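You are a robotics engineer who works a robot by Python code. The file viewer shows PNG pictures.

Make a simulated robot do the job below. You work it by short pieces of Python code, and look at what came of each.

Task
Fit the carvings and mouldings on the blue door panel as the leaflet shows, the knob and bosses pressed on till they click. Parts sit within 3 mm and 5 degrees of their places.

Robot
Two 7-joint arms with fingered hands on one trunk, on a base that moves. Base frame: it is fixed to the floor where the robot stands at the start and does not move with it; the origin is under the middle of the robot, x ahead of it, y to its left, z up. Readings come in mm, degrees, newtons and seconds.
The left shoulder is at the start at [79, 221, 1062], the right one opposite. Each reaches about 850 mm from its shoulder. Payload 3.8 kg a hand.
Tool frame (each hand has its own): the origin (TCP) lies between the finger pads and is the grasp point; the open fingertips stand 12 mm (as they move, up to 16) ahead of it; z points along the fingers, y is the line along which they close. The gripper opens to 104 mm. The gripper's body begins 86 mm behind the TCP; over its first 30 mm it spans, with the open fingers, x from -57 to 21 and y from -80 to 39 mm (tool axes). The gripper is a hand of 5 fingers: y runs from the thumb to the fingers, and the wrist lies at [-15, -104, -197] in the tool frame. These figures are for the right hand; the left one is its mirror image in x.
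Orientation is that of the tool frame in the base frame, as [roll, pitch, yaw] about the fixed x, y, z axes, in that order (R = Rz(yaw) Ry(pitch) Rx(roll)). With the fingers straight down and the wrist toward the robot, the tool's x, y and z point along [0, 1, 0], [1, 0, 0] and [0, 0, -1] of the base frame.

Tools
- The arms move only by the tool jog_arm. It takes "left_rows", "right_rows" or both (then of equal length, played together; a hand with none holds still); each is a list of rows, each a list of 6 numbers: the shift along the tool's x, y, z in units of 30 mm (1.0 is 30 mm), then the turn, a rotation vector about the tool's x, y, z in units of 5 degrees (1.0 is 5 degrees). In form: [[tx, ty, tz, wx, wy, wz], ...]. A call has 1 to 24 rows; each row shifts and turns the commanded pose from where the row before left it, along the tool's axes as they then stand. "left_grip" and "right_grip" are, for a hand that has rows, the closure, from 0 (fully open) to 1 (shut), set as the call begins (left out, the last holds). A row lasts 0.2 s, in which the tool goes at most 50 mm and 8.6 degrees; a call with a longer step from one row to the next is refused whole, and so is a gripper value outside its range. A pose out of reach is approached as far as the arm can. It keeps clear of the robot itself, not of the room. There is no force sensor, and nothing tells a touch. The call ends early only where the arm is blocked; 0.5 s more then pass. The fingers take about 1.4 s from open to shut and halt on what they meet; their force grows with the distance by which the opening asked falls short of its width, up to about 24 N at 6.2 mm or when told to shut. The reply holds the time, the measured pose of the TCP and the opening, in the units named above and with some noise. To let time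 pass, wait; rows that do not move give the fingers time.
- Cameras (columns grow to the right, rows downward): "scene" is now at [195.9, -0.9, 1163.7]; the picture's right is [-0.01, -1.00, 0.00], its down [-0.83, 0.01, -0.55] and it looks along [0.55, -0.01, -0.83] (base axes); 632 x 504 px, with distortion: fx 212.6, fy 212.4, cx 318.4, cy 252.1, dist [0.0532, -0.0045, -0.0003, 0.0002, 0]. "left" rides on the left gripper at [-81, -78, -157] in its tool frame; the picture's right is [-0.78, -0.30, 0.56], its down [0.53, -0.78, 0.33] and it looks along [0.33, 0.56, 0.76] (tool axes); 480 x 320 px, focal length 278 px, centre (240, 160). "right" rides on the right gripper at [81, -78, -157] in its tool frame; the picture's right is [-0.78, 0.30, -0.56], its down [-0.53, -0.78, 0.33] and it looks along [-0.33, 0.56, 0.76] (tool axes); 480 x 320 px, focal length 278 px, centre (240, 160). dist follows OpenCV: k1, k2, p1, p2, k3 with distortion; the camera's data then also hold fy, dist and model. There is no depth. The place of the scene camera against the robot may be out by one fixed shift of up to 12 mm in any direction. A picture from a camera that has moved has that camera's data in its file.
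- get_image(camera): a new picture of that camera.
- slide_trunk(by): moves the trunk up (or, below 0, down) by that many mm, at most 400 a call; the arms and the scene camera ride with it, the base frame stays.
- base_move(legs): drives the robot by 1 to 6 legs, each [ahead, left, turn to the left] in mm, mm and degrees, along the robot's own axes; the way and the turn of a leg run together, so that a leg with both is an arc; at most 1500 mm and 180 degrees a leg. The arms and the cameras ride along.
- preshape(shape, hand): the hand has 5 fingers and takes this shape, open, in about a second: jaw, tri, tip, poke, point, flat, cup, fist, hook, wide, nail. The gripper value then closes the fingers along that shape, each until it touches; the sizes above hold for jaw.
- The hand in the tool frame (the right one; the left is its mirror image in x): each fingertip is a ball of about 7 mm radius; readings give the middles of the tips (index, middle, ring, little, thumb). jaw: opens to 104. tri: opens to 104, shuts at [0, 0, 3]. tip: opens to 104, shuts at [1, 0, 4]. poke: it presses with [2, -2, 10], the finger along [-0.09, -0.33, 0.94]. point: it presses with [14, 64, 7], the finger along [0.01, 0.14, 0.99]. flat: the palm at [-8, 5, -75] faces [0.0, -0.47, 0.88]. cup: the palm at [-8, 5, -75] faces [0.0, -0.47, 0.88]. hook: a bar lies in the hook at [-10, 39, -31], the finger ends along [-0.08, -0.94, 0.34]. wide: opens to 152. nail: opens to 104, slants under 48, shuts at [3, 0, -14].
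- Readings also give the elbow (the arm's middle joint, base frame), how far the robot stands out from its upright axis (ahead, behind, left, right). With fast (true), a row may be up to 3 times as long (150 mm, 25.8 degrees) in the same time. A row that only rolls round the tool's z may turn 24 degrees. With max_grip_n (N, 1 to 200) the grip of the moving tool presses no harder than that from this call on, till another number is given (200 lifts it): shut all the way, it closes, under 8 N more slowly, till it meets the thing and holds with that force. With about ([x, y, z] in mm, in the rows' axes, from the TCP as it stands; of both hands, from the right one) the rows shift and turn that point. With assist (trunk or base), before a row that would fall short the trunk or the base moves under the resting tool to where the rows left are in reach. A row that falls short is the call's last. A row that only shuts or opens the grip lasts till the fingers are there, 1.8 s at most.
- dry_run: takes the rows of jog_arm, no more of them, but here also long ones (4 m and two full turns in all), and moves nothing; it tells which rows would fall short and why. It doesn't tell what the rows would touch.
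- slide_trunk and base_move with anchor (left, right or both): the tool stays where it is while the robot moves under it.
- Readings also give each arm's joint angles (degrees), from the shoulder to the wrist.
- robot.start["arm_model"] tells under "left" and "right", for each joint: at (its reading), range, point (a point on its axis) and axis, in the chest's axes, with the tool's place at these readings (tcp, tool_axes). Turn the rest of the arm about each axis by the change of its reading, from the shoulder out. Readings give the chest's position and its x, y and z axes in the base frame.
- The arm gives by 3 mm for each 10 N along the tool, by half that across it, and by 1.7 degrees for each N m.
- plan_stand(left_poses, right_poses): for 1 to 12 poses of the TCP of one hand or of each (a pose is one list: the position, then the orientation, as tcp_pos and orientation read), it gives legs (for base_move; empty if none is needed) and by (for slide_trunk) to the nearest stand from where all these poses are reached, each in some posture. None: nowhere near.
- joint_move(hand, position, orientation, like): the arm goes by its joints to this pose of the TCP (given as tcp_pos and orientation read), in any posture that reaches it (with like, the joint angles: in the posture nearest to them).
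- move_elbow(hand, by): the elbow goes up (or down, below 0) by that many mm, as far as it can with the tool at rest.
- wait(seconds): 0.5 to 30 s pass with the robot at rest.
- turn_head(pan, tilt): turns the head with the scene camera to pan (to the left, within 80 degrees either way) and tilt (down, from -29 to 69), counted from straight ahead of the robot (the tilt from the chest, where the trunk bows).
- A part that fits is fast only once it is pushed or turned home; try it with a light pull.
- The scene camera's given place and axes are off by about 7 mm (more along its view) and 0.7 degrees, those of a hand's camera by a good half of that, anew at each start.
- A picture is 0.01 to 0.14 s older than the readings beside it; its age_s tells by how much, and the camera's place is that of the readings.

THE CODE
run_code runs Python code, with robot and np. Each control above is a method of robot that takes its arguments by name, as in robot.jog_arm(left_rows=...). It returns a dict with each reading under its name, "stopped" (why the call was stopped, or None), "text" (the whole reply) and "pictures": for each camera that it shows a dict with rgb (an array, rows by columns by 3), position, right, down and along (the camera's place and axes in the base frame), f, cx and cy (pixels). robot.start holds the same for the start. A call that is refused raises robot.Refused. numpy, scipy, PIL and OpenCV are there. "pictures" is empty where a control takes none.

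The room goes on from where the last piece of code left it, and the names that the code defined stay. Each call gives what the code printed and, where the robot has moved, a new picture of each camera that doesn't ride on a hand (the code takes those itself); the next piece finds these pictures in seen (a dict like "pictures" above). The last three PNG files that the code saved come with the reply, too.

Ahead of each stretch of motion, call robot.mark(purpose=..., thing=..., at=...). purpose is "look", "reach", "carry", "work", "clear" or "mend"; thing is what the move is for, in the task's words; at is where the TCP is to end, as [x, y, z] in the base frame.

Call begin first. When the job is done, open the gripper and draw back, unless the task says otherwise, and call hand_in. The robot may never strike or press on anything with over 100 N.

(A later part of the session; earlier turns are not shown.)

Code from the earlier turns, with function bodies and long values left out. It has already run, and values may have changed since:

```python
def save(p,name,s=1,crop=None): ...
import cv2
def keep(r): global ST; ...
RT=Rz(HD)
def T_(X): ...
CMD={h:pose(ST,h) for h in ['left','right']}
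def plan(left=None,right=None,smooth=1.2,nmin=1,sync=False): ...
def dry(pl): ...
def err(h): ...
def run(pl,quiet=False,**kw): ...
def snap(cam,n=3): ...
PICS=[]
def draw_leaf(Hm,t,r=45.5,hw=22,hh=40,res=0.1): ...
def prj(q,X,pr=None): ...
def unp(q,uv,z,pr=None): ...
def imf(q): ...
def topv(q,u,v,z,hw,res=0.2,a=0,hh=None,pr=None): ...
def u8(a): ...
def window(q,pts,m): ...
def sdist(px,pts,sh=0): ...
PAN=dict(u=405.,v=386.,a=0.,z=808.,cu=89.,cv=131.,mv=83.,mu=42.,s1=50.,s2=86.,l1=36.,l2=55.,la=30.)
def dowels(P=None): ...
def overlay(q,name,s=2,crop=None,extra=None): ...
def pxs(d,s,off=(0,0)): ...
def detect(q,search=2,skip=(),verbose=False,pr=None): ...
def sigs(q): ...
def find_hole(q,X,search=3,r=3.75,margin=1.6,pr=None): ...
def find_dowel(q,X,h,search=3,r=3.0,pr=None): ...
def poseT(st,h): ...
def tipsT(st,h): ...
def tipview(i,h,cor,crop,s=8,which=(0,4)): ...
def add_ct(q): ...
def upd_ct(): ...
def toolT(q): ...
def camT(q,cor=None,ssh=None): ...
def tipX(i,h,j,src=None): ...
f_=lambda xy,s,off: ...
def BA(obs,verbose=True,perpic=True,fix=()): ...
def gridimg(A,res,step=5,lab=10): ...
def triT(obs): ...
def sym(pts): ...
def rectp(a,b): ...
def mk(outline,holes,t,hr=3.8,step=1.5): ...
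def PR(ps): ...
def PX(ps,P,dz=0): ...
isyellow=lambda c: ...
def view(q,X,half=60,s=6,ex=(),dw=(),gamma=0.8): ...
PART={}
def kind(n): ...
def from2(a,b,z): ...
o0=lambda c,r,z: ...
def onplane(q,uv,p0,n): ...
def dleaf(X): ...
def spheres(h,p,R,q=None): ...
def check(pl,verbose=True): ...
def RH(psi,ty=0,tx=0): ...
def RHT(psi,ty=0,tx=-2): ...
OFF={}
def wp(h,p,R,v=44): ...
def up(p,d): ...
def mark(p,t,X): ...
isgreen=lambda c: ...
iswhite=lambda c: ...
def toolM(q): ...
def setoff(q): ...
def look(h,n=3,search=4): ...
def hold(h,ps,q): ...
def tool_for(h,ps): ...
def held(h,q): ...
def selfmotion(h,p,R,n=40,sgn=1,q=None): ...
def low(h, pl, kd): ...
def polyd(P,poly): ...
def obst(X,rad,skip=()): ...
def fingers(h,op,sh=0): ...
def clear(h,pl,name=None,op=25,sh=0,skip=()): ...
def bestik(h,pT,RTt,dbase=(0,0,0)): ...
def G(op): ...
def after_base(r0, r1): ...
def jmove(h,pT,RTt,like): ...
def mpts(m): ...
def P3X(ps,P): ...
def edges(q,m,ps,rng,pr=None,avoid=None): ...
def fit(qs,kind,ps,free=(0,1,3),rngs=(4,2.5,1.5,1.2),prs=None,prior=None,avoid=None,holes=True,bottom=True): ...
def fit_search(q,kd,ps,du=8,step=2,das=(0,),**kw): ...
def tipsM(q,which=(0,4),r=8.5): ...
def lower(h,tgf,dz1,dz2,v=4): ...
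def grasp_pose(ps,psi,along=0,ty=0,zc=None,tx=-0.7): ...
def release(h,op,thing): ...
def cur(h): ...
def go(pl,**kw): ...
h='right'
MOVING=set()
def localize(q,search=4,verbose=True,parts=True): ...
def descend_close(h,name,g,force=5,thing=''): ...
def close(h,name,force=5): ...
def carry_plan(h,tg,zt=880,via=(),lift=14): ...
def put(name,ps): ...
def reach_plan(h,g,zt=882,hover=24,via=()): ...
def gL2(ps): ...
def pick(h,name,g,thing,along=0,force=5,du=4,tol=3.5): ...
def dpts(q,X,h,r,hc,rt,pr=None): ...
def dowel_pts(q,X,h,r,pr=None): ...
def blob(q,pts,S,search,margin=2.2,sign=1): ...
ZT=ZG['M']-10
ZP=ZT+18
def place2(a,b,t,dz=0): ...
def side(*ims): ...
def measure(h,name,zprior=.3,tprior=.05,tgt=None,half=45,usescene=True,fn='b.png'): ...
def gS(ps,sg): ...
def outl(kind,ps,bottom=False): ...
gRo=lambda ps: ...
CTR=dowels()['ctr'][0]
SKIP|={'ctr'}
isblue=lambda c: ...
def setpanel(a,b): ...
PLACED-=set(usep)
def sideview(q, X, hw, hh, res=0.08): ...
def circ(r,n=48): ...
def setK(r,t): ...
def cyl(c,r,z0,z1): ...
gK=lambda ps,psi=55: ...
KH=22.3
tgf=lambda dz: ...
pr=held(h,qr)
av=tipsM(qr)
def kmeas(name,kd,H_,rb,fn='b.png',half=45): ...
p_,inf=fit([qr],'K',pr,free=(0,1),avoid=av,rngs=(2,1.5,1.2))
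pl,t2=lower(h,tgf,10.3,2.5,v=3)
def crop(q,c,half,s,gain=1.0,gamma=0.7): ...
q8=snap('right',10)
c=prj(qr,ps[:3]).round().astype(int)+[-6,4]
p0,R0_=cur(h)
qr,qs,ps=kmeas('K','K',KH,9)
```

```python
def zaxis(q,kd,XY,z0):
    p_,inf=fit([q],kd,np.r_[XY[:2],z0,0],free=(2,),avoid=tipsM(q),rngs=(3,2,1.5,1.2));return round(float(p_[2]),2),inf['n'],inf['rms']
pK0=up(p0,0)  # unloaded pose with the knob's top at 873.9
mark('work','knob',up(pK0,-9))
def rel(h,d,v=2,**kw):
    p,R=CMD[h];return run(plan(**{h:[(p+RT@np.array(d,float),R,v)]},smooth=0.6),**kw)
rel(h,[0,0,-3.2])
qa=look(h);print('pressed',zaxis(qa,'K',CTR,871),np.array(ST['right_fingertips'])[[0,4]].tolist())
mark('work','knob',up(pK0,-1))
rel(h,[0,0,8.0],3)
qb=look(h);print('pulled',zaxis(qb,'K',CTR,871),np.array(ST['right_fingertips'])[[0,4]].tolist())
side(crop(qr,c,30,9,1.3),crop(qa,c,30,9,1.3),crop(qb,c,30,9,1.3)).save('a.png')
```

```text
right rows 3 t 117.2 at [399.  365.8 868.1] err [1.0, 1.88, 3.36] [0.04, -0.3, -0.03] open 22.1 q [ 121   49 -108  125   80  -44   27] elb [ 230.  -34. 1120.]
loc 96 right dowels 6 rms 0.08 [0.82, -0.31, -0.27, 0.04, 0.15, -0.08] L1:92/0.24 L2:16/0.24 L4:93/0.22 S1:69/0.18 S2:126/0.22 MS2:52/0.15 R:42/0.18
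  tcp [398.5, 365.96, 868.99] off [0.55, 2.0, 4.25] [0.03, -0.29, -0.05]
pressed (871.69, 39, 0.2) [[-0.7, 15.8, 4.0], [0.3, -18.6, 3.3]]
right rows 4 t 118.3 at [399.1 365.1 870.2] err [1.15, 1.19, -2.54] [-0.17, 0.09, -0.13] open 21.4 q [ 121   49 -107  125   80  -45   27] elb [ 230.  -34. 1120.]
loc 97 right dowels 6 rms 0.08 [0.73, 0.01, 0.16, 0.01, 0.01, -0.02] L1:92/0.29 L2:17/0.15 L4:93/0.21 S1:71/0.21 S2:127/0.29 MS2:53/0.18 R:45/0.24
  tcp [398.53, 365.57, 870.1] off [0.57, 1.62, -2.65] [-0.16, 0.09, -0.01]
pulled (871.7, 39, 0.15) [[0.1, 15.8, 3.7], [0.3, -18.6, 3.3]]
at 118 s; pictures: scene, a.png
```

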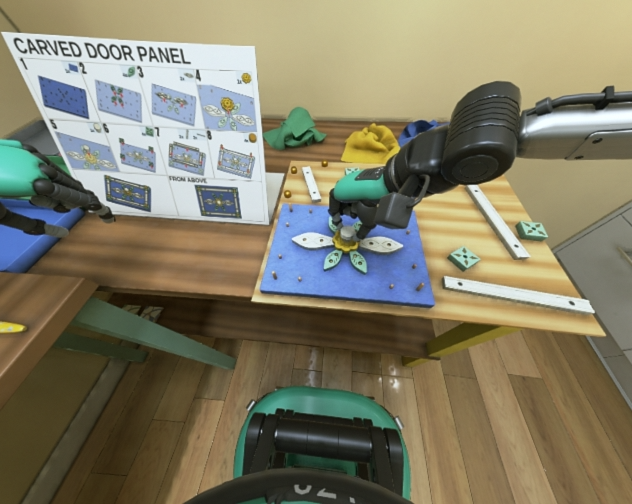

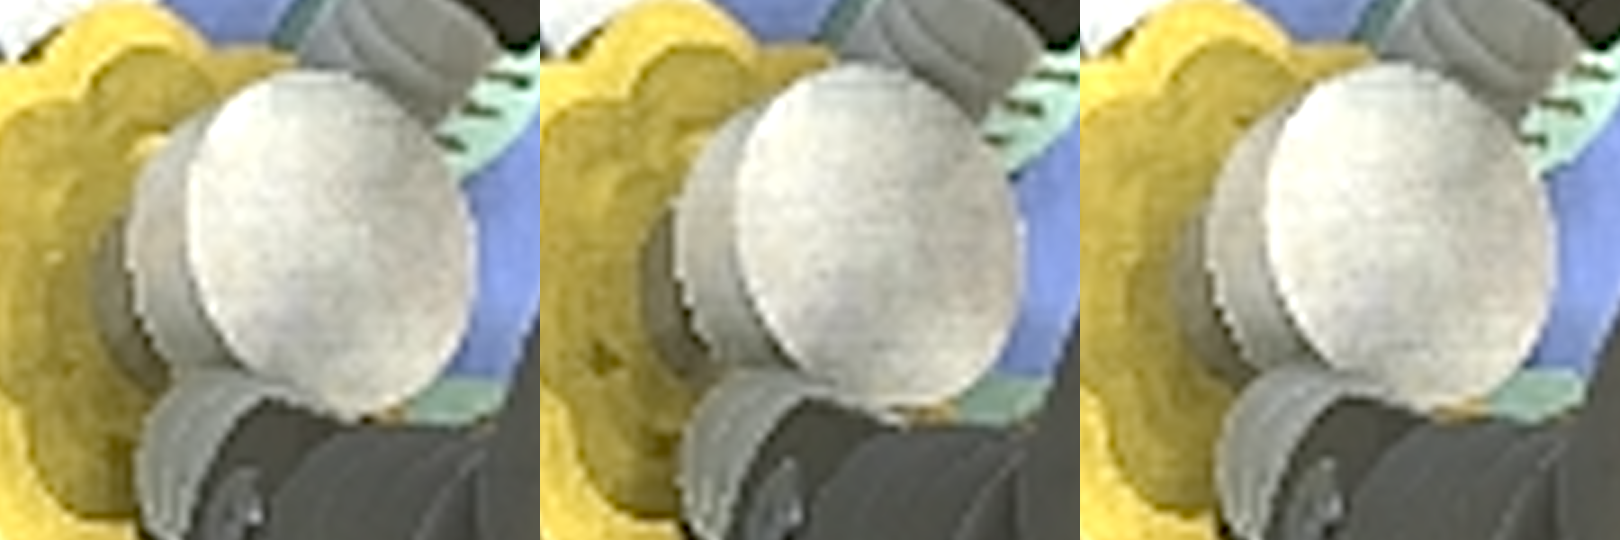

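```python
PART['K']=np.r_[CTR[:2],871.7,0];MOVING.discard('K');PLACED.add('K')
OFF[h]=(np.array([0.4,1.5,-0.8]),OFF[h][1])
mark('clear','knob',T_(CMD[h][0]))
rel(h,[0,0,-1.5],3,right_grip=G(46))
def gC(ps,k): return grasp_pose(ps,ps[3]+90*k,0,zc=ZT+9.3)
g=gC(PART['C1'],0)
mark('reach','corner block',g[0])
pl=reach_plan(h,g,zt=900,hover=28);check(pl);clear(h,pl,op=48)
go(pl,right_grip=G(51))
qr=look('right');qs=look('scene')
ps,inf=fit(qr,'C',PART['C1'],avoid=tipsM(qr));print(ps.round(2).tolist(),PART['C1'],inf)
assert np.abs(ps[:2]-PART['C1'][:2]).max()<2
g=gC(ps,0)
qr,ps=pick(h,'C1',g,'corner block',0,force=6)
def corner(k,a): return lambda dz:np.r_[dowels()['c'+k][0][:2],ZP+14+dz,a+PAN['a']]
tgf=corner('FL',0)
pl,pT=carry_plan(h,tgf(26),884)
check(pl);clear(h,pl,'C1',op=34,sh=-1);r=dry(pl)
side(view(qs,dowels()['ctr'][0],60,6,gamma=1)).save('b.png')
```

```text
right rows 2 t 120.2 at [397.7 365.1 870.9] err [-0.21, 1.12, -0.34] [-0.09, 0.03, -0.13] open 45.5 q [ 121   49 -107  125   80  -45   27] elb [ 231.  -33. 1119.]
right rows 12 leaflet [153, 155, 150, 144, 146, 153, 155, 141, 114, 101, 96, 95] ik err 0 margin 19 [ 98.  22. -83.  73.  56. -65.  48.]
hands apart [320, 320, 329, 330, 322, 317, 316, 319, 326, 330, 332, 333]
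right clear K:10 K:9 K:14 K:22 K:37 L3:50 panel:57 C1:59 C1:56 C1:42 C1:24 C1:19
right rows 12 t 123.2 at [640.2 349.9 851.8] err [0.85, 0.14, -0.29] [-0.06, 0.1, -0.18] open 49.6 q [ 114   20 -110   72   74  -52   55] elb [ 303.   98. 1110.]
loc 98 right dowels 0 rms 0.00 [0.2, -0.64, 1.2, 0.05, -0.0, -0.01] MS1:88/0.10 C1:101/0.14
  tcp [640.47, 351.57, 852.83] off [1.16, 1.78, 0.74] [-0.0, 0.01, -0.11]
loc 99 scene dowels 10 rms 0.13 [0.19, -0.66, 0.16, -0.02, 0.0, -0.02] L1:83/0.17 L2:61/0.16 L3:61/0.10 L4:82/0.18 S1:138/0.12 S2:138/0.13 MS1:119/0.09 MS2:173/0.17 ML1:215/0.11 ML2:216/0.14 C1:56/0.13 C2:84/0.18 C3:87/0.11 C4:110/0.11 R:62/0.23
[639.65, 351.22, 824.39, 8.02] [639.7 351.3 824.4   7.9] {'n': 142, 'per': [142], 'rms': 0.13, 'sd': [0.04, 0.04, 0.19], 'grow': [0.21, -0.16]}
right clear C1:15 C1:8 C1:6 C1:6
right rows 4 t 124.4 at [639.7 351.1 821.6] err [1.3, 1.62, -0.95] [0.2, 0.04, 0.17] open 49.2 q [ 111   19 -110   72   71  -50   57] elb [ 306.   97. 1092.]
loc 100 right dowels 0 rms 0.00 [0.82, -1.22, 0.03, 0.06, 0.01, -0.03] MS1:95/0.12 C1:89/0.20
  tcp [639.67, 351.1, 822.3] off [1.23, 1.67, -0.25] [0.24, 0.03, 0.21]
[639.74, 351.29, 824.39, 7.96] {'n': 134, 'per': [139], 'rms': 0.15, 'sd': [0.05, 0.04, 0.18], 'grow': [0.17, -0.1]} in tool [ 0.2  0.1 -2.1]
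closed 31.6 [[-0.1, 21.4, 3.9], [0.3, -25.9, 3.0]] 125.9
loc 101 right dowels 0 rms 0.00 [0.82, -1.14, 0.04, 0.07, 0.01, -0.0] MS1:95/0.11
  tcp [639.54, 351.11, 822.35] off [1.1, 1.67, -0.2] [0.24, 0.04, 0.18]
[637.62, 350.76, 824.39, 7.81] {'n': 97, 'per': [107], 'rms': 0.18, 'sd': [0.07, 0.06, 0.22], 'grow': [0.26, -0.18]}
right rows 11 leaflet [94, 94, 93, 90, 82, 86, 70, 55, 41, 41, 41] ik err 0 margin 32 [110.   9. -97.  93.  58. -82.  89.]
hands apart [331, 331, 327, 316, 280, 240, 202, 162, 143, 141, 139]
right clear MS2:34 MS2:36 MS2:41 MS2:50 MS2:59 MS1:54 cFL:43 cFL:27 cFL:20 cFL:8 cFL:4
every row is in reach
right fingertips at the last pose, as now bent (base frame): [[644.0, 284.0, 861.0], [617.0, 284.0, 917.0], [609.0, 271.0, 924.0], [604.0, 261.0, 930.0], [600.0, 300.0, 862.0]]
at 126 s; pictures: scene, a.png, b.png
```

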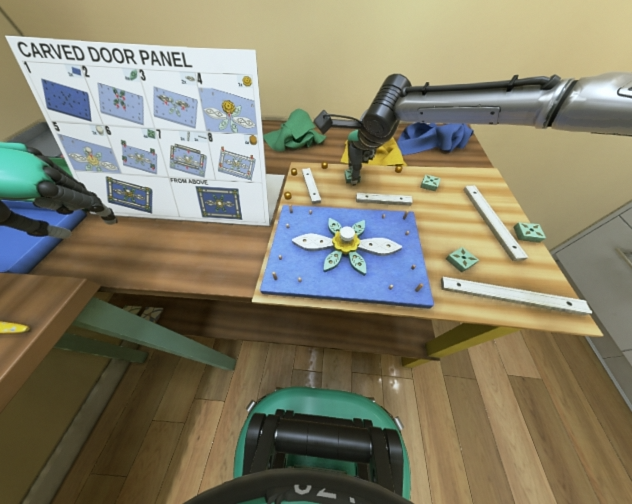

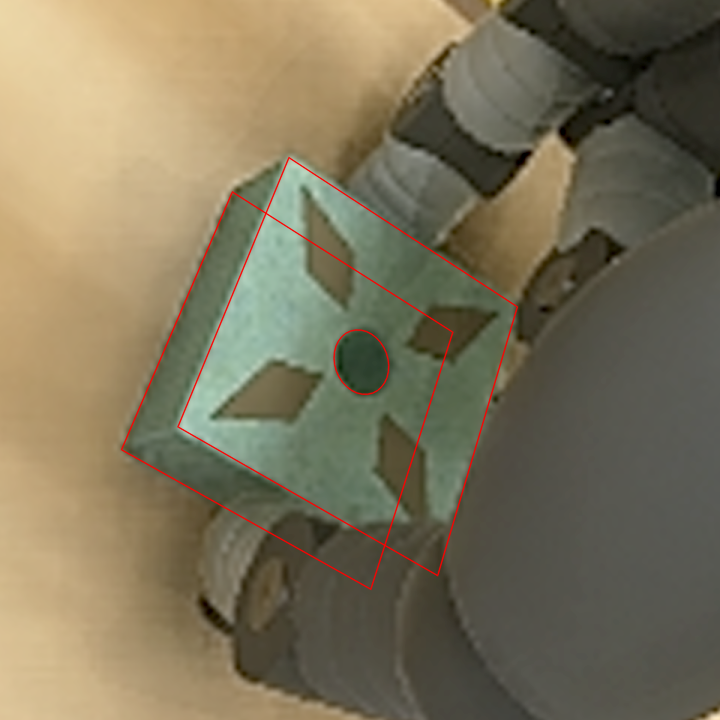

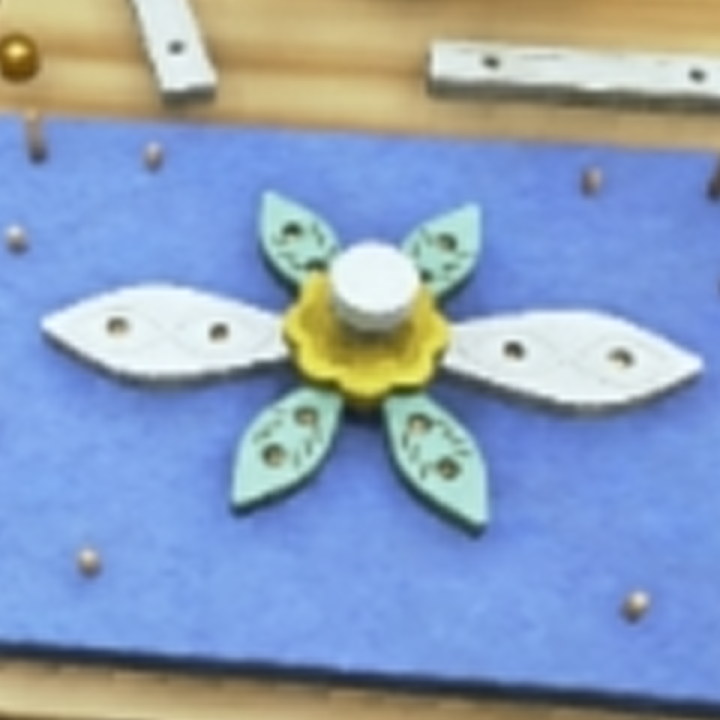

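```python
mark('carry','corner block',pT);run(pl)
SKIP|={'cFL'}
qr,qs,ps=measure(h,'C1',tgt=tgf(0),half=60);save(qr,'r.png',2)
```

```text
right rows 11 t 128.4 at [485.4 490.4 864.6] err [1.33, 1.61, -1.95] [0.1, 0.14, 0.14] open 31.3 q [ 122    6 -108   93   68  -72   94] elb [ 306.  165. 1147.]
loc 102 right dowels 0 rms 0.00 [-0.01, 0.09, 1.32, -0.02, -0.01, 0.02] L2:42/0.17 MS1:110/0.18
  tcp [485.04, 490.55, 865.37] off [0.95, 1.8, -1.18] [0.22, 0.08, 0.21]
loc 103 scene dowels 9 rms 0.17 [0.21, -0.33, -0.13, 0.02, -0.01, -0.04] L1:83/0.17 L2:62/0.14 L3:64/0.14 L4:81/0.13 S1:136/0.15 S2:138/0.13 MS1:66/0.11 MS2:173/0.18 ML1:215/0.09 ML2:216/0.13 C2:86/0.21 C3:86/0.11 C4:110/0.13 R:62/0.24
tips [[-0.1, 21.4, 3.9], [0.3, -25.9, 3.0]] 31.3
pred [483.1, 490.48, 867.41, -0.33, -0.02, 0.04]
meas [483.32, 490.85, 867.77, 0.89, -0.92, -1.74] {'n': 90, 'per': [79, 13], 'rms': 0.15, 'sd': [0.36, 0.29, 0.65, 0.39, 0.41, 0.72], 'grow': [0.03, 0.27, 0.01, 0.0]}
targ [483.24, 490.35, 842.39, -0.36]
at 128 s; pictures: scene, b.png, r.png
```

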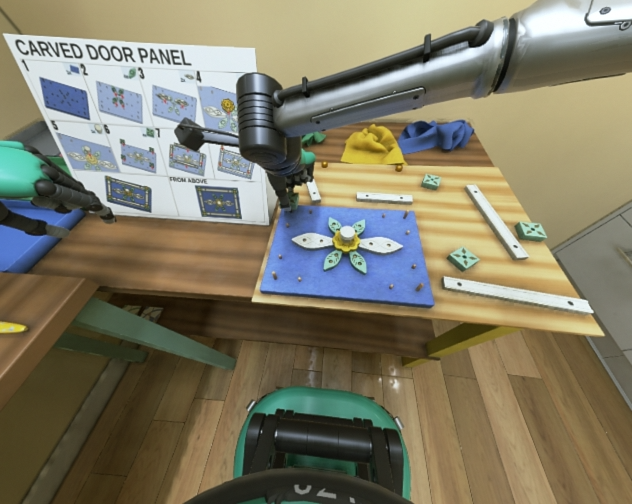

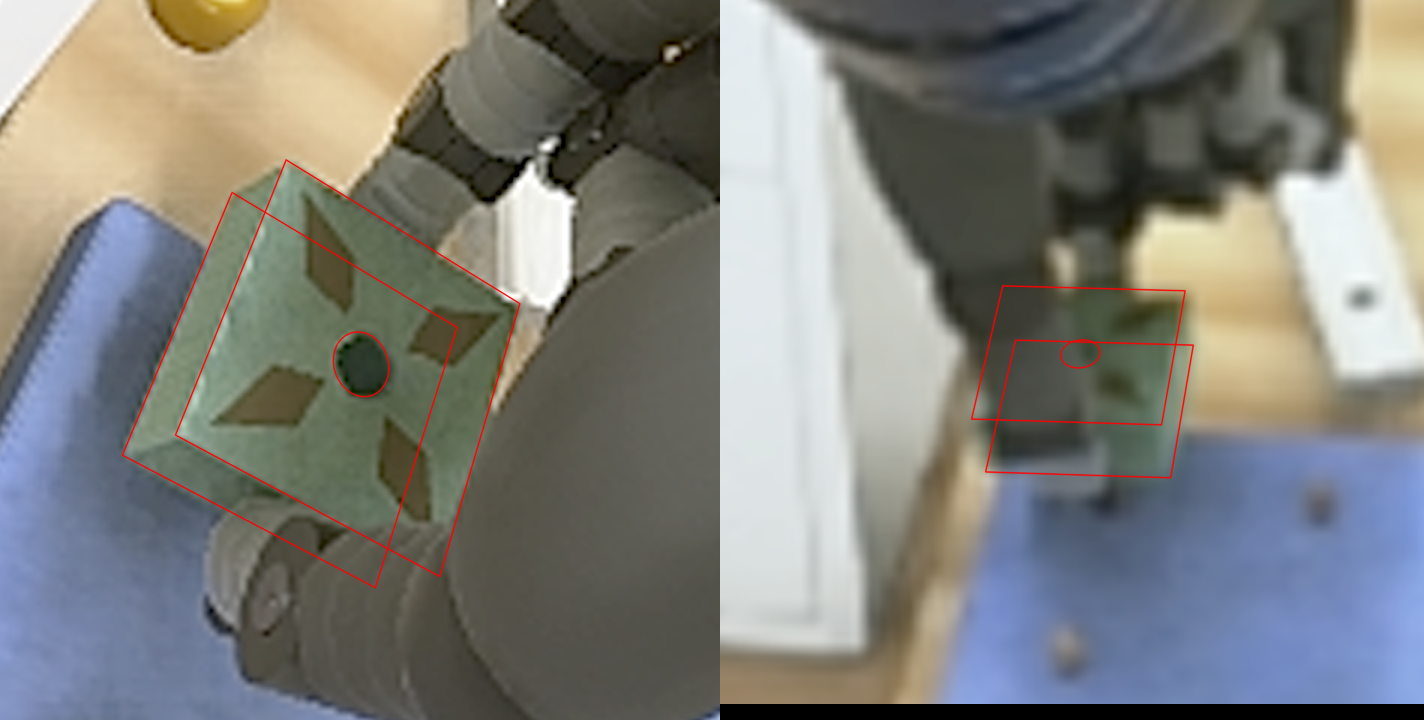

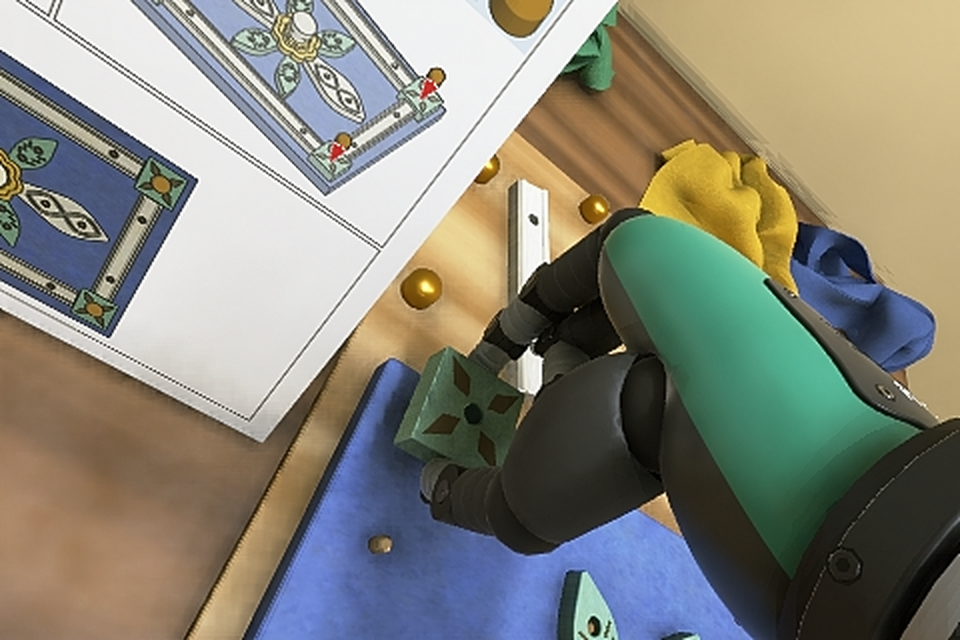

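```python
D=dowels();print(find_dowel(qr,*D['msFL'],3))
def find_dowel(q,X,h,search=3,r=3.0,pr=None):
    sigs(q);pts=dowel_pts(q,X,h,r,pr);b=blob(q,pts,q['Sb'],search,2.2)
    if b is None: return None
    sh,g,c,rms=b;sc=r*q['f']/np.linalg.norm(np.array(X)-camT(q)[0])
    ok=c[0]>18 and c[0]+c[1]>20 and rms<(0.14 if sc<3 else 0.19)*c[0] and abs(g)<(0.25*sc+0.35 if sc<3 else 0.7)
    return dict(uv=prj(q,np.array(X)+[0,0,h/2],pr)+sh,sh=sh,g=g/sc*r,c=c,rms=rms,ok=ok,sc=sc)
qr,qs,ps=measure(h,'C1',tgt=tgf(0),half=60,usescene=False)
save(qr,'a.png',5,(0,0,240,180))
side(view(qr,D['msFL'][0],25,14,(),('msFL',))).save('c.png')
```

```text
{'uv': array([190. , 271.5]), 'sh': array([ 0.2, -0.4]), 'g': np.float64(-0.03939414669154513), 'c': array([39. , -6.5]), 'rms': np.float64(6.069812537105121), 'ok': np.False_, 'sc': np.float64(3.801101307688917)}
loc 104 right dowels 1 rms 0.03 [-0.14, 0.22, 0.94, -0.0, 0.0, 0.0] L2:43/0.20 MS1:111/0.22
  tcp [484.75, 490.7, 865.58] off [0.66, 1.94, -0.97] [0.21, 0.06, 0.23]
loc 105 scene dowels 9 rms 0.17 [0.22, -0.33, -0.15, 0.02, -0.01, -0.04] L1:82/0.18 L2:63/0.15 L3:64/0.13 L4:81/0.15 S1:136/0.15 S2:138/0.13 MS1:66/0.11 MS2:173/0.18 ML1:215/0.09 ML2:216/0.14 C2:86/0.20 C3:86/0.12 C4:109/0.13 R:62/0.24
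tips [[-0.1, 21.4, 3.9], [0.3, -25.9, 3.0]] 31.3
pred [482.81, 490.62, 867.62, -0.32, -0.03, 0.02]
meas [482.87, 491.12, 868.28, 0.86, -0.95, -1.58] {'n': 77, 'per': [79], 'rms': 0.15, 'sd': [0.42, 0.35, 0.8, 0.38, 0.41, 0.7], 'grow': [0.02, 0.24]}
targ [483.24, 490.35, 842.39, -0.36]
at 128 s; pictures: b.png, a.png, c.png
```

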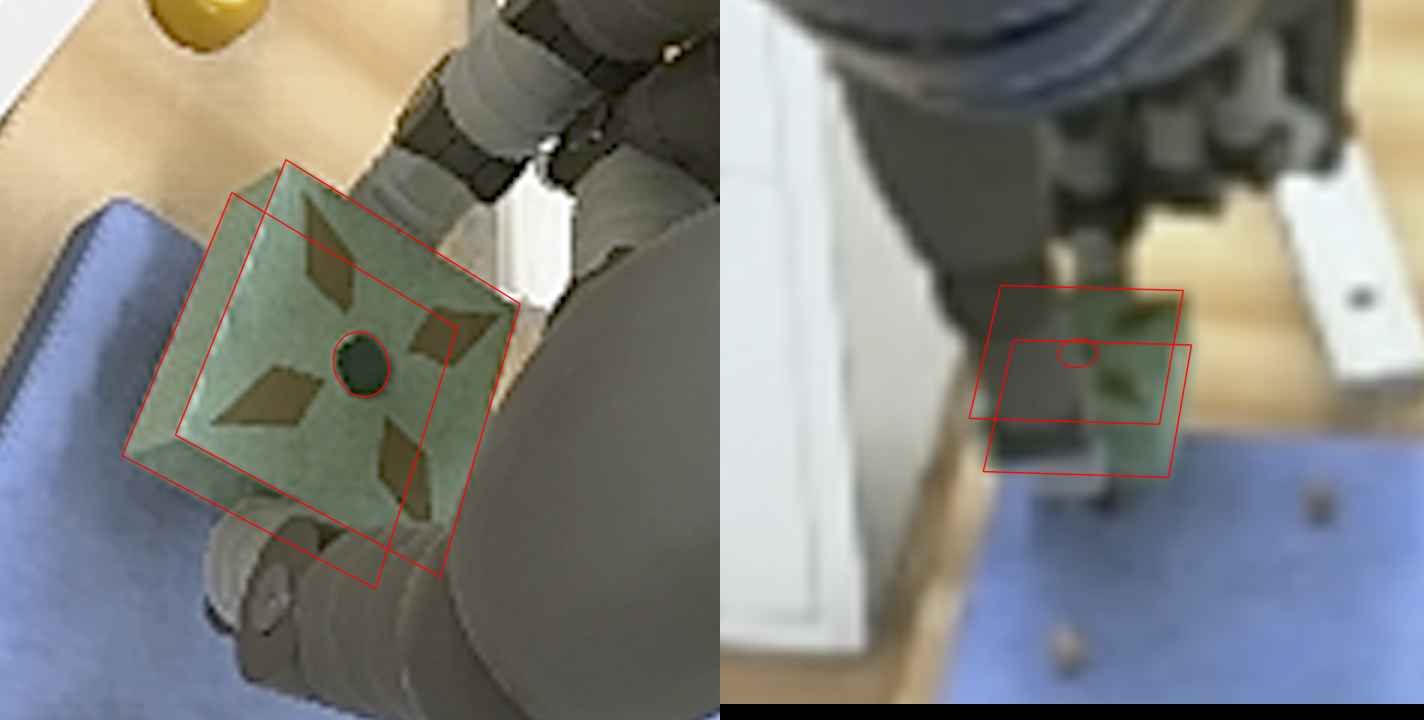

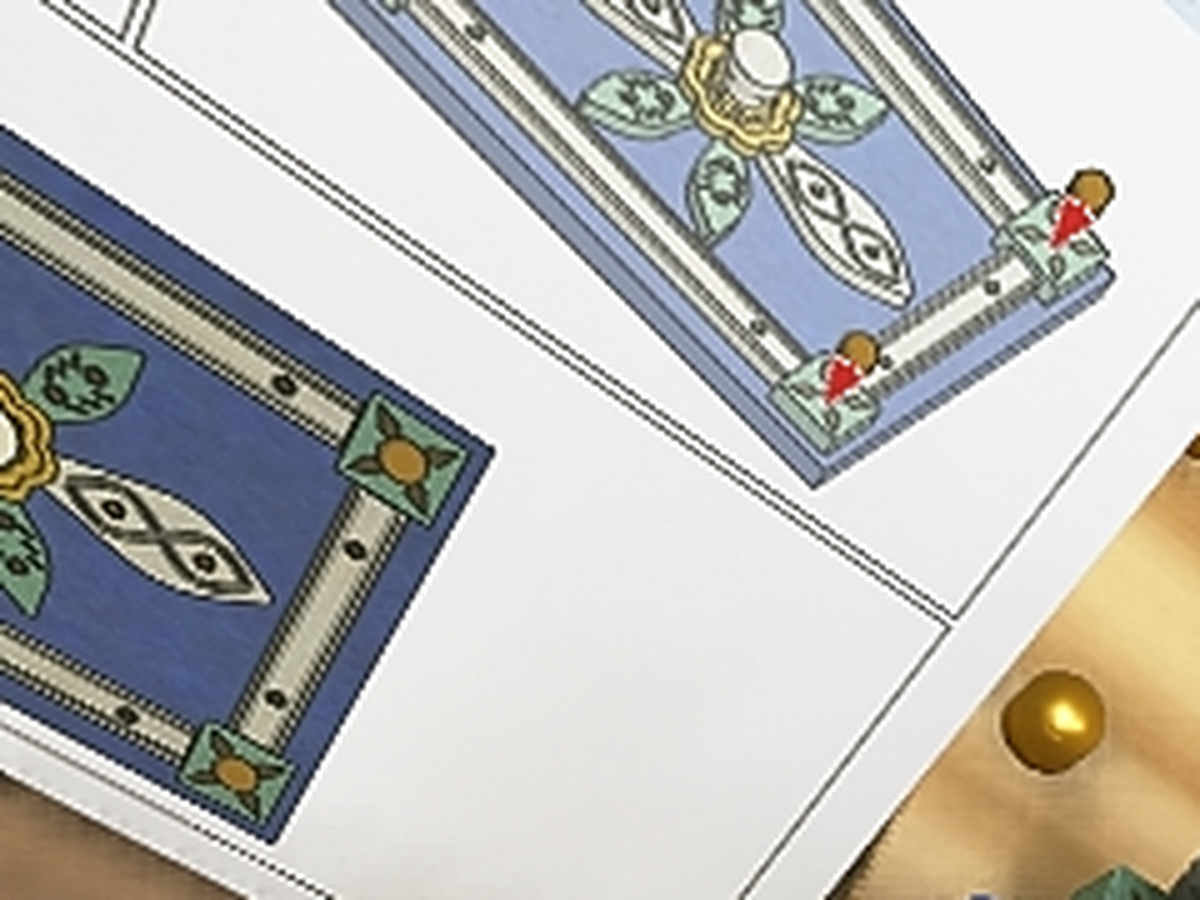

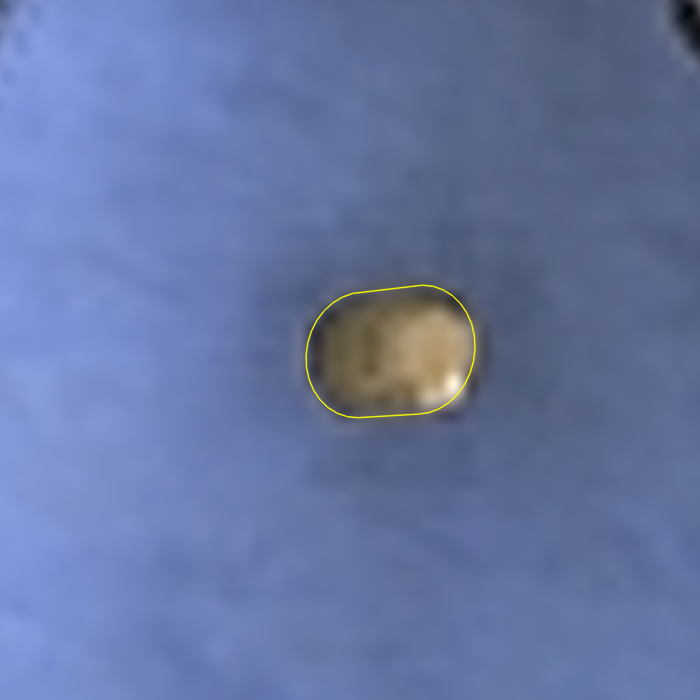

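```python
def thread(h,name,tgf,q,ps,dz1,dzm,thing,half=60,dzend=0.0):
    hold(h,np.r_[ps[:4],0,0],q)
    pl,t2=lower(h,tgf,dz1,dzm,v=4)
    mark('carry',thing,tool_for(h,tgf(0))[0]);run(pl)
    q,s,ps=measure(h,name,tgt=tgf(0),half=half,fn='a.png',usescene=False)
    pr=held(h,q)
    ok=np.abs(ps[4:]).max()<3.5 and abs(ps[2]-pr[2])<1.8 and np.abs(ps[:2]-pr[:2]).max()<1.5
    if not ok: print('CHECK: not as expected');return q,s,ps,False
    hold(h,np.r_[(ps[:3]+pr[:3])/2,ps[3],0,0],q)
    t2=tool_for(h,tgf(dzend));run(plan(**{h:[wp(h,*t2,5)]},smooth=0.6))
    q,s,ps=measure(h,name,tgt=tgf(0),half=half,usescene=False)
    return q,s,ps,True
ps[:3]=[482.9,490.85,867.8]
qr,qs,ps,ok=thread(h,'C1',tgf,qr,ps,23.8,14,'corner block')
```

```text
right rows 5 t 129.7 at [486.1 489.4 855. ] err [1.66, 1.22, -0.14] [0.1, 0.15, 0.06] open 31.4 q [ 120    5 -109   93   67  -72   96] elb [ 305.  164. 1139.]
loc 106 right dowels 1 rms 0.03 [0.13, -1.0, 0.23, 0.07, -0.02, -0.12] L2:43/0.22 MS1:107/0.20
  tcp [485.61, 489.73, 854.13] off [1.18, 1.51, -1.01] [0.08, 0.08, 0.19]
loc 107 scene dowels 8 rms 0.16 [0.29, -0.34, -0.32, 0.01, -0.02, -0.05] L1:83/0.16 L2:61/0.12 L3:63/0.18 L4:81/0.14 S1:138/0.14 S2:138/0.14 MS1:58/0.13 MS2:173/0.17 ML1:215/0.10 ML2:216/0.15 C2:86/0.17 C3:86/0.12 C4:110/0.12 R:62/0.23
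tips [[-0.1, 21.4, 3.9], [0.3, -25.9, 3.0]] 31.4
pred [483.76, 489.93, 856.36, -0.4, -0.13, 0.02]
meas [483.63, 490.18, 856.95, -0.22, 0.02, -1.6] {'n': 80, 'per': [81], 'rms': 0.16, 'sd': [0.41, 0.35, 0.8, 0.36, 0.43, 0.69], 'grow': [0.02, 0.41]}
targ [483.24, 490.35, 842.39, -0.36]
right rows 4 t 131.0 at [485.  489.4 842.1] err [1.08, 0.86, 1.22] [0.1, 0.15, 0.21] open 31.5 q [ 119    4 -111   92   66  -70   97] elb [ 308.  169. 1135.]
loc 108 right dowels 1 rms 0.02 [0.79, -1.5, 1.93, 0.1, -0.01, -0.06] L2:39/0.16 MS1:89/0.18
  tcp [485.87, 490.44, 840.39] off [1.9, 1.92, -0.49] [0.01, 0.09, 0.3]
loc 109 scene dowels 8 rms 0.17 [0.4, -0.68, 0.01, -0.01, -0.03, -0.04] L1:81/0.18 L2:62/0.11 L3:64/0.11 L4:84/0.17 S1:137/0.13 S2:138/0.17 MS1:57/0.14 MS2:173/0.15 ML1:214/0.11 ML2:216/0.13 C2:85/0.13 C3:86/0.10 C4:109/0.13 R:62/0.17
tips [[-0.1, 21.4, 3.9], [0.3, -25.9, 3.0]] 31.5
pred [483.96, 490.76, 842.91, -0.25, -0.07, 0.01]
meas [483.95, 490.87, 842.9, -0.13, -0.64, -1.64] {'n': 69, 'per': [70], 'rms': 0.19, 'sd': [0.37, 0.29, 0.63, 0.42, 0.44, 0.77], 'grow': [0.0, 0.0]}
targ [483.24, 490.35, 842.39, -0.36]
at 131 s; pictures: scene, a.png, b.png
```

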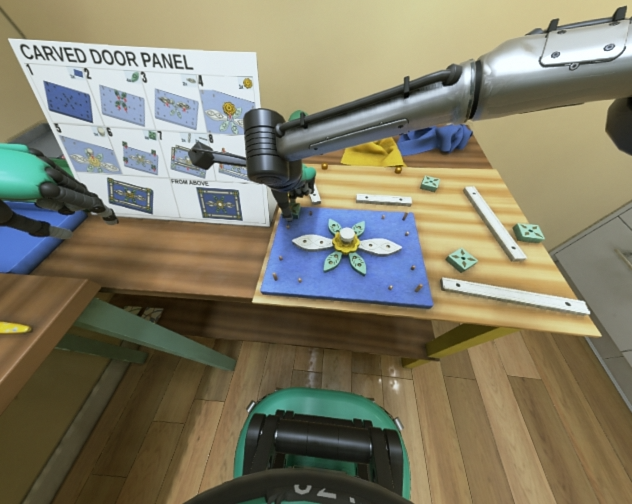

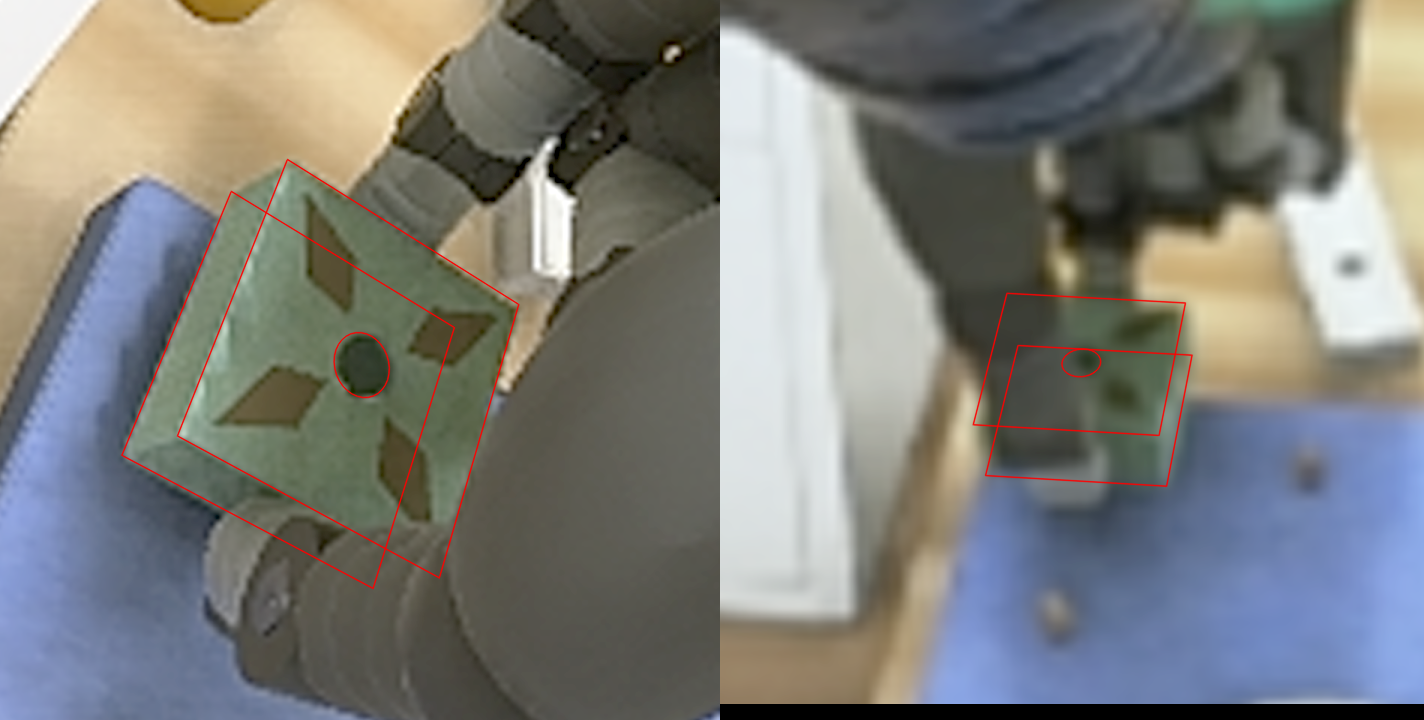

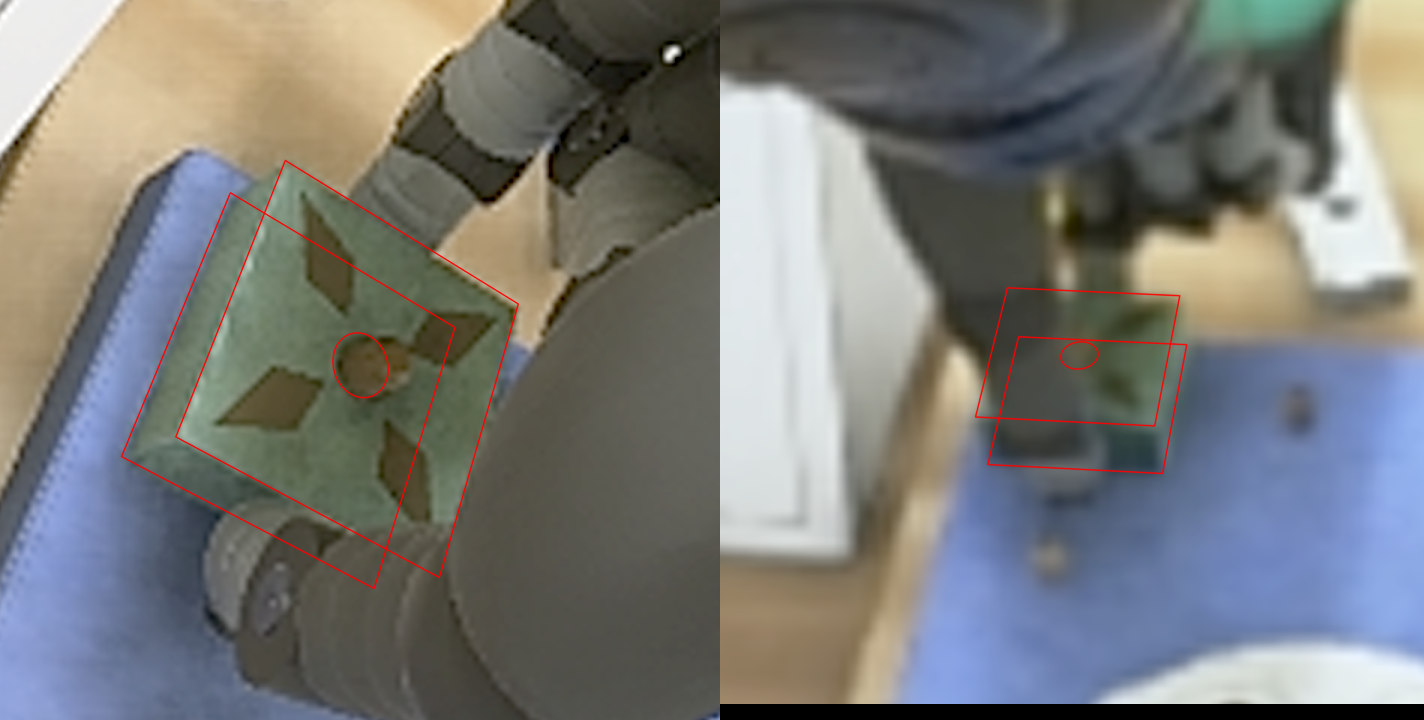

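```python
def fetch(h,name,gf,thing,op,along=0,force=6,zt=886,hover=28,via=(),checkprev=None):
    g=gf(PART[name]);mark('reach',thing,g[0])
    pl=reach_plan(h,g,zt=zt,hover=hover,via=via);check(pl);clear(h,pl,op=op)
    go(pl,**{h+'_grip':G(op)})
    q=look(h);s=look('scene')
    if checkprev: print(checkprev,PART[checkprev],fit(s,kind(checkprev),PART[checkprev],holes=False,rngs=(2,1.5,1.2)))
    ps,inf=fit(q,kind(name),PART[name],avoid=tipsM(q));print(ps.round(2).tolist(),PART[name],inf)
    side(view(q,ps[:3],90,4,outl(kind(name),ps,True),gamma=.7)).save('c.png')
    assert np.abs(ps[:2]-PART[name][:2]).max()<2 and inf['n']>45
    PART[name]=ps
    return pick(h,name,gf(ps),thing,along,force)
put('C1',tgf(0))
release(h,45,'corner block')
qr,ps=fetch(h,'C2',lambda p:gC(p,0),'corner block',51,checkprev='C1')
assert 28<ST['right_opening']<38
tgf=corner('FR',0)
pl,pT=carry_plan(h,tgf(26),884)
check(pl);clear(h,pl,'C2',op=34,sh=-2)
mark('carry','corner block',pT);go(pl)
SKIP|={'cFR'}
qr,qs,ps=measure(h,'C2',tgt=tgf(0),half=60);save(qr,'r.png',2)
```

```text
open 44.8 132.5
right rows 13 leaflet [38, 44, 62, 89, 107, 111, 126, 148, 176, 208, 236, 250, 253] ik err 0 margin 29 [100.  45. -88.  87.  53. -73.  69.]
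hands apart [132, 139, 161, 198, 237, 275, 314, 354, 394, 434, 467, 480, 484]
right clear panel:3 C1:4 C1:15 C1:31 mlFL:40 panel:45 panel:45 panel:48 MS2:49 MS2:48 C2:38 C2:24 C2:20
right rows 13 t 135.5 at [618.8 155.8 850.6] err [-0.2, 2.01, -1.18] [0.16, -0.08, -0.18] open 50.3 q [ 121   41 -118   87   66  -61   77] elb [ 254.   -5. 1127.]
loc 110 right dowels 0 rms 0.00 [-0.26, -0.49, 0.83, 0.11, -0.09, -0.12] MS2:47/0.16 C2:111/0.19
  tcp [619.66, 155.21, 849.38] off [0.67, 1.46, -2.41] [0.29, -0.08, -0.04]
loc 111 scene dowels 10 rms 0.13 [0.25, -0.45, 0.06, 0.01, -0.01, -0.03] L1:79/0.18 L2:61/0.12 L3:60/0.20 L4:80/0.14 S1:136/0.12 S2:138/0.14 MS1:119/0.09 MS2:173/0.15 ML1:213/0.11 ML2:216/0.13 C2:43/0.28 C3:86/0.10 C4:110/0.10 R:62/0.18
C1 [483.2 490.4 842.4  -0.4] (array([483.7, 489.9, 842.4,  -0.7]), {'n': 74, 'per': [76], 'rms': 0.18, 'sd': [0.26, 0.27, 1.07], 'grow': [0.01, 0.0]})
[620.84, 155.53, 824.39, -21.07] [620.9 155.7 824.4 -21.1] {'n': 147, 'per': [150], 'rms': 0.18, 'sd': [0.04, 0.05, 0.2], 'grow': [0.12, -0.12]}
right clear C2:13 C2:8 C2:7 C2:7
right rows 4 t 136.6 at [621.3 156.1 824.3] err [1.22, 1.97, -1.4] [-0.01, -0.28, -0.06] open 50.3 q [ 118   40 -118   86   63  -59   79] elb [ 258.   -1. 1115.]
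loc 112 right dowels 0 rms 0.00 [0.52, -0.3, 0.74, 0.02, 0.02, -0.0] C2:99/0.20
  tcp [621.16, 155.87, 824.26] off [1.04, 1.78, -1.44] [-0.08, -0.28, 0.03]
[620.81, 155.52, 824.39, -21.22] {'n': 135, 'per': [141], 'rms': 0.18, 'sd': [0.04, 0.05, 0.18], 'grow': [0.14, -0.08]} in tool [-0.5 -0.2 -0.1]
closed 32.0 [[-0.6, 22.3, 4.4], [0.3, -26.4, 2.9]] 138.1
loc: nothing seen
  tcp [621.31, 155.83, 825.31] off [1.18, 1.75, -0.39] [-0.08, -0.31, 0.01]
[620.07, 155.02, 824.39, -21.28] {'n': 94, 'per': [95], 'rms': 0.17, 'sd': [0.07, 0.06, 0.23], 'grow': [0.38, -0.13]}
right rows 10 leaflet [253, 252, 249, 244, 237, 237, 244, 246, 243, 242] ik err 0 margin 23 [101.  56. -87. 121.  54. -76.  69.]
hands apart [482, 482, 478, 467, 438, 411, 388, 378, 375, 374]
right clear MS2:44 MS2:46 MS2:50 MS2:54 MS2:51 cFR:42 cFR:27 cFR:20 cFR:8 cFR:4
right rows 10 t 140.5 at [481.7 241.2 868.7] err [0.41, 1.4, -1.0] [-0.12, 0.24, 0.02] open 30.6 q [ 129   52 -118  121   61  -64   78] elb [ 209.  -48. 1138.]
loc 114 right dowels 2 rms 0.09 [0.59, -1.98, 1.15, 0.08, 0.09, -0.07] L3:78/0.27 S1:88/0.29 MS1:25/0.05 MS2:161/0.08 ML1:23/0.21
  tcp [481.69, 241.7, 868.28] off [0.36, 1.88, -1.42] [-0.13, 0.16, 0.03]
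loc 115 scene dowels 8 rms 0.09 [0.01, -0.51, 0.21, -0.01, 0.03, -0.03] L1:87/0.17 L2:62/0.12 L3:62/0.09 L4:82/0.15 S1:139/0.11 S2:138/0.14 MS1:119/0.07 MS2:144/0.17 ML1:215/0.10 ML2:216/0.12 C3:87/0.11 C4:109/0.12 R:61/0.22
tips [[-0.2, 21.2, 4.5], [0.3, -26.4, 2.9]] 30.6
pred [480.82, 240.5, 867.37, -0.35, -0.05, 0.47]
meas [479.41, 241.43, 869.36, -0.74, -0.62, -0.35] {'n': 140, 'per': [84, 56], 'rms': 0.16, 'sd': [0.23, 0.2, 0.44, 0.25, 0.37, 0.42], 'grow': [0.02, 0.06, -0.0, 0.16]}
targ [481.65, 240.36, 842.39, -0.36]
at 141 s; pictures: scene, a.png, b.png, r.png
```

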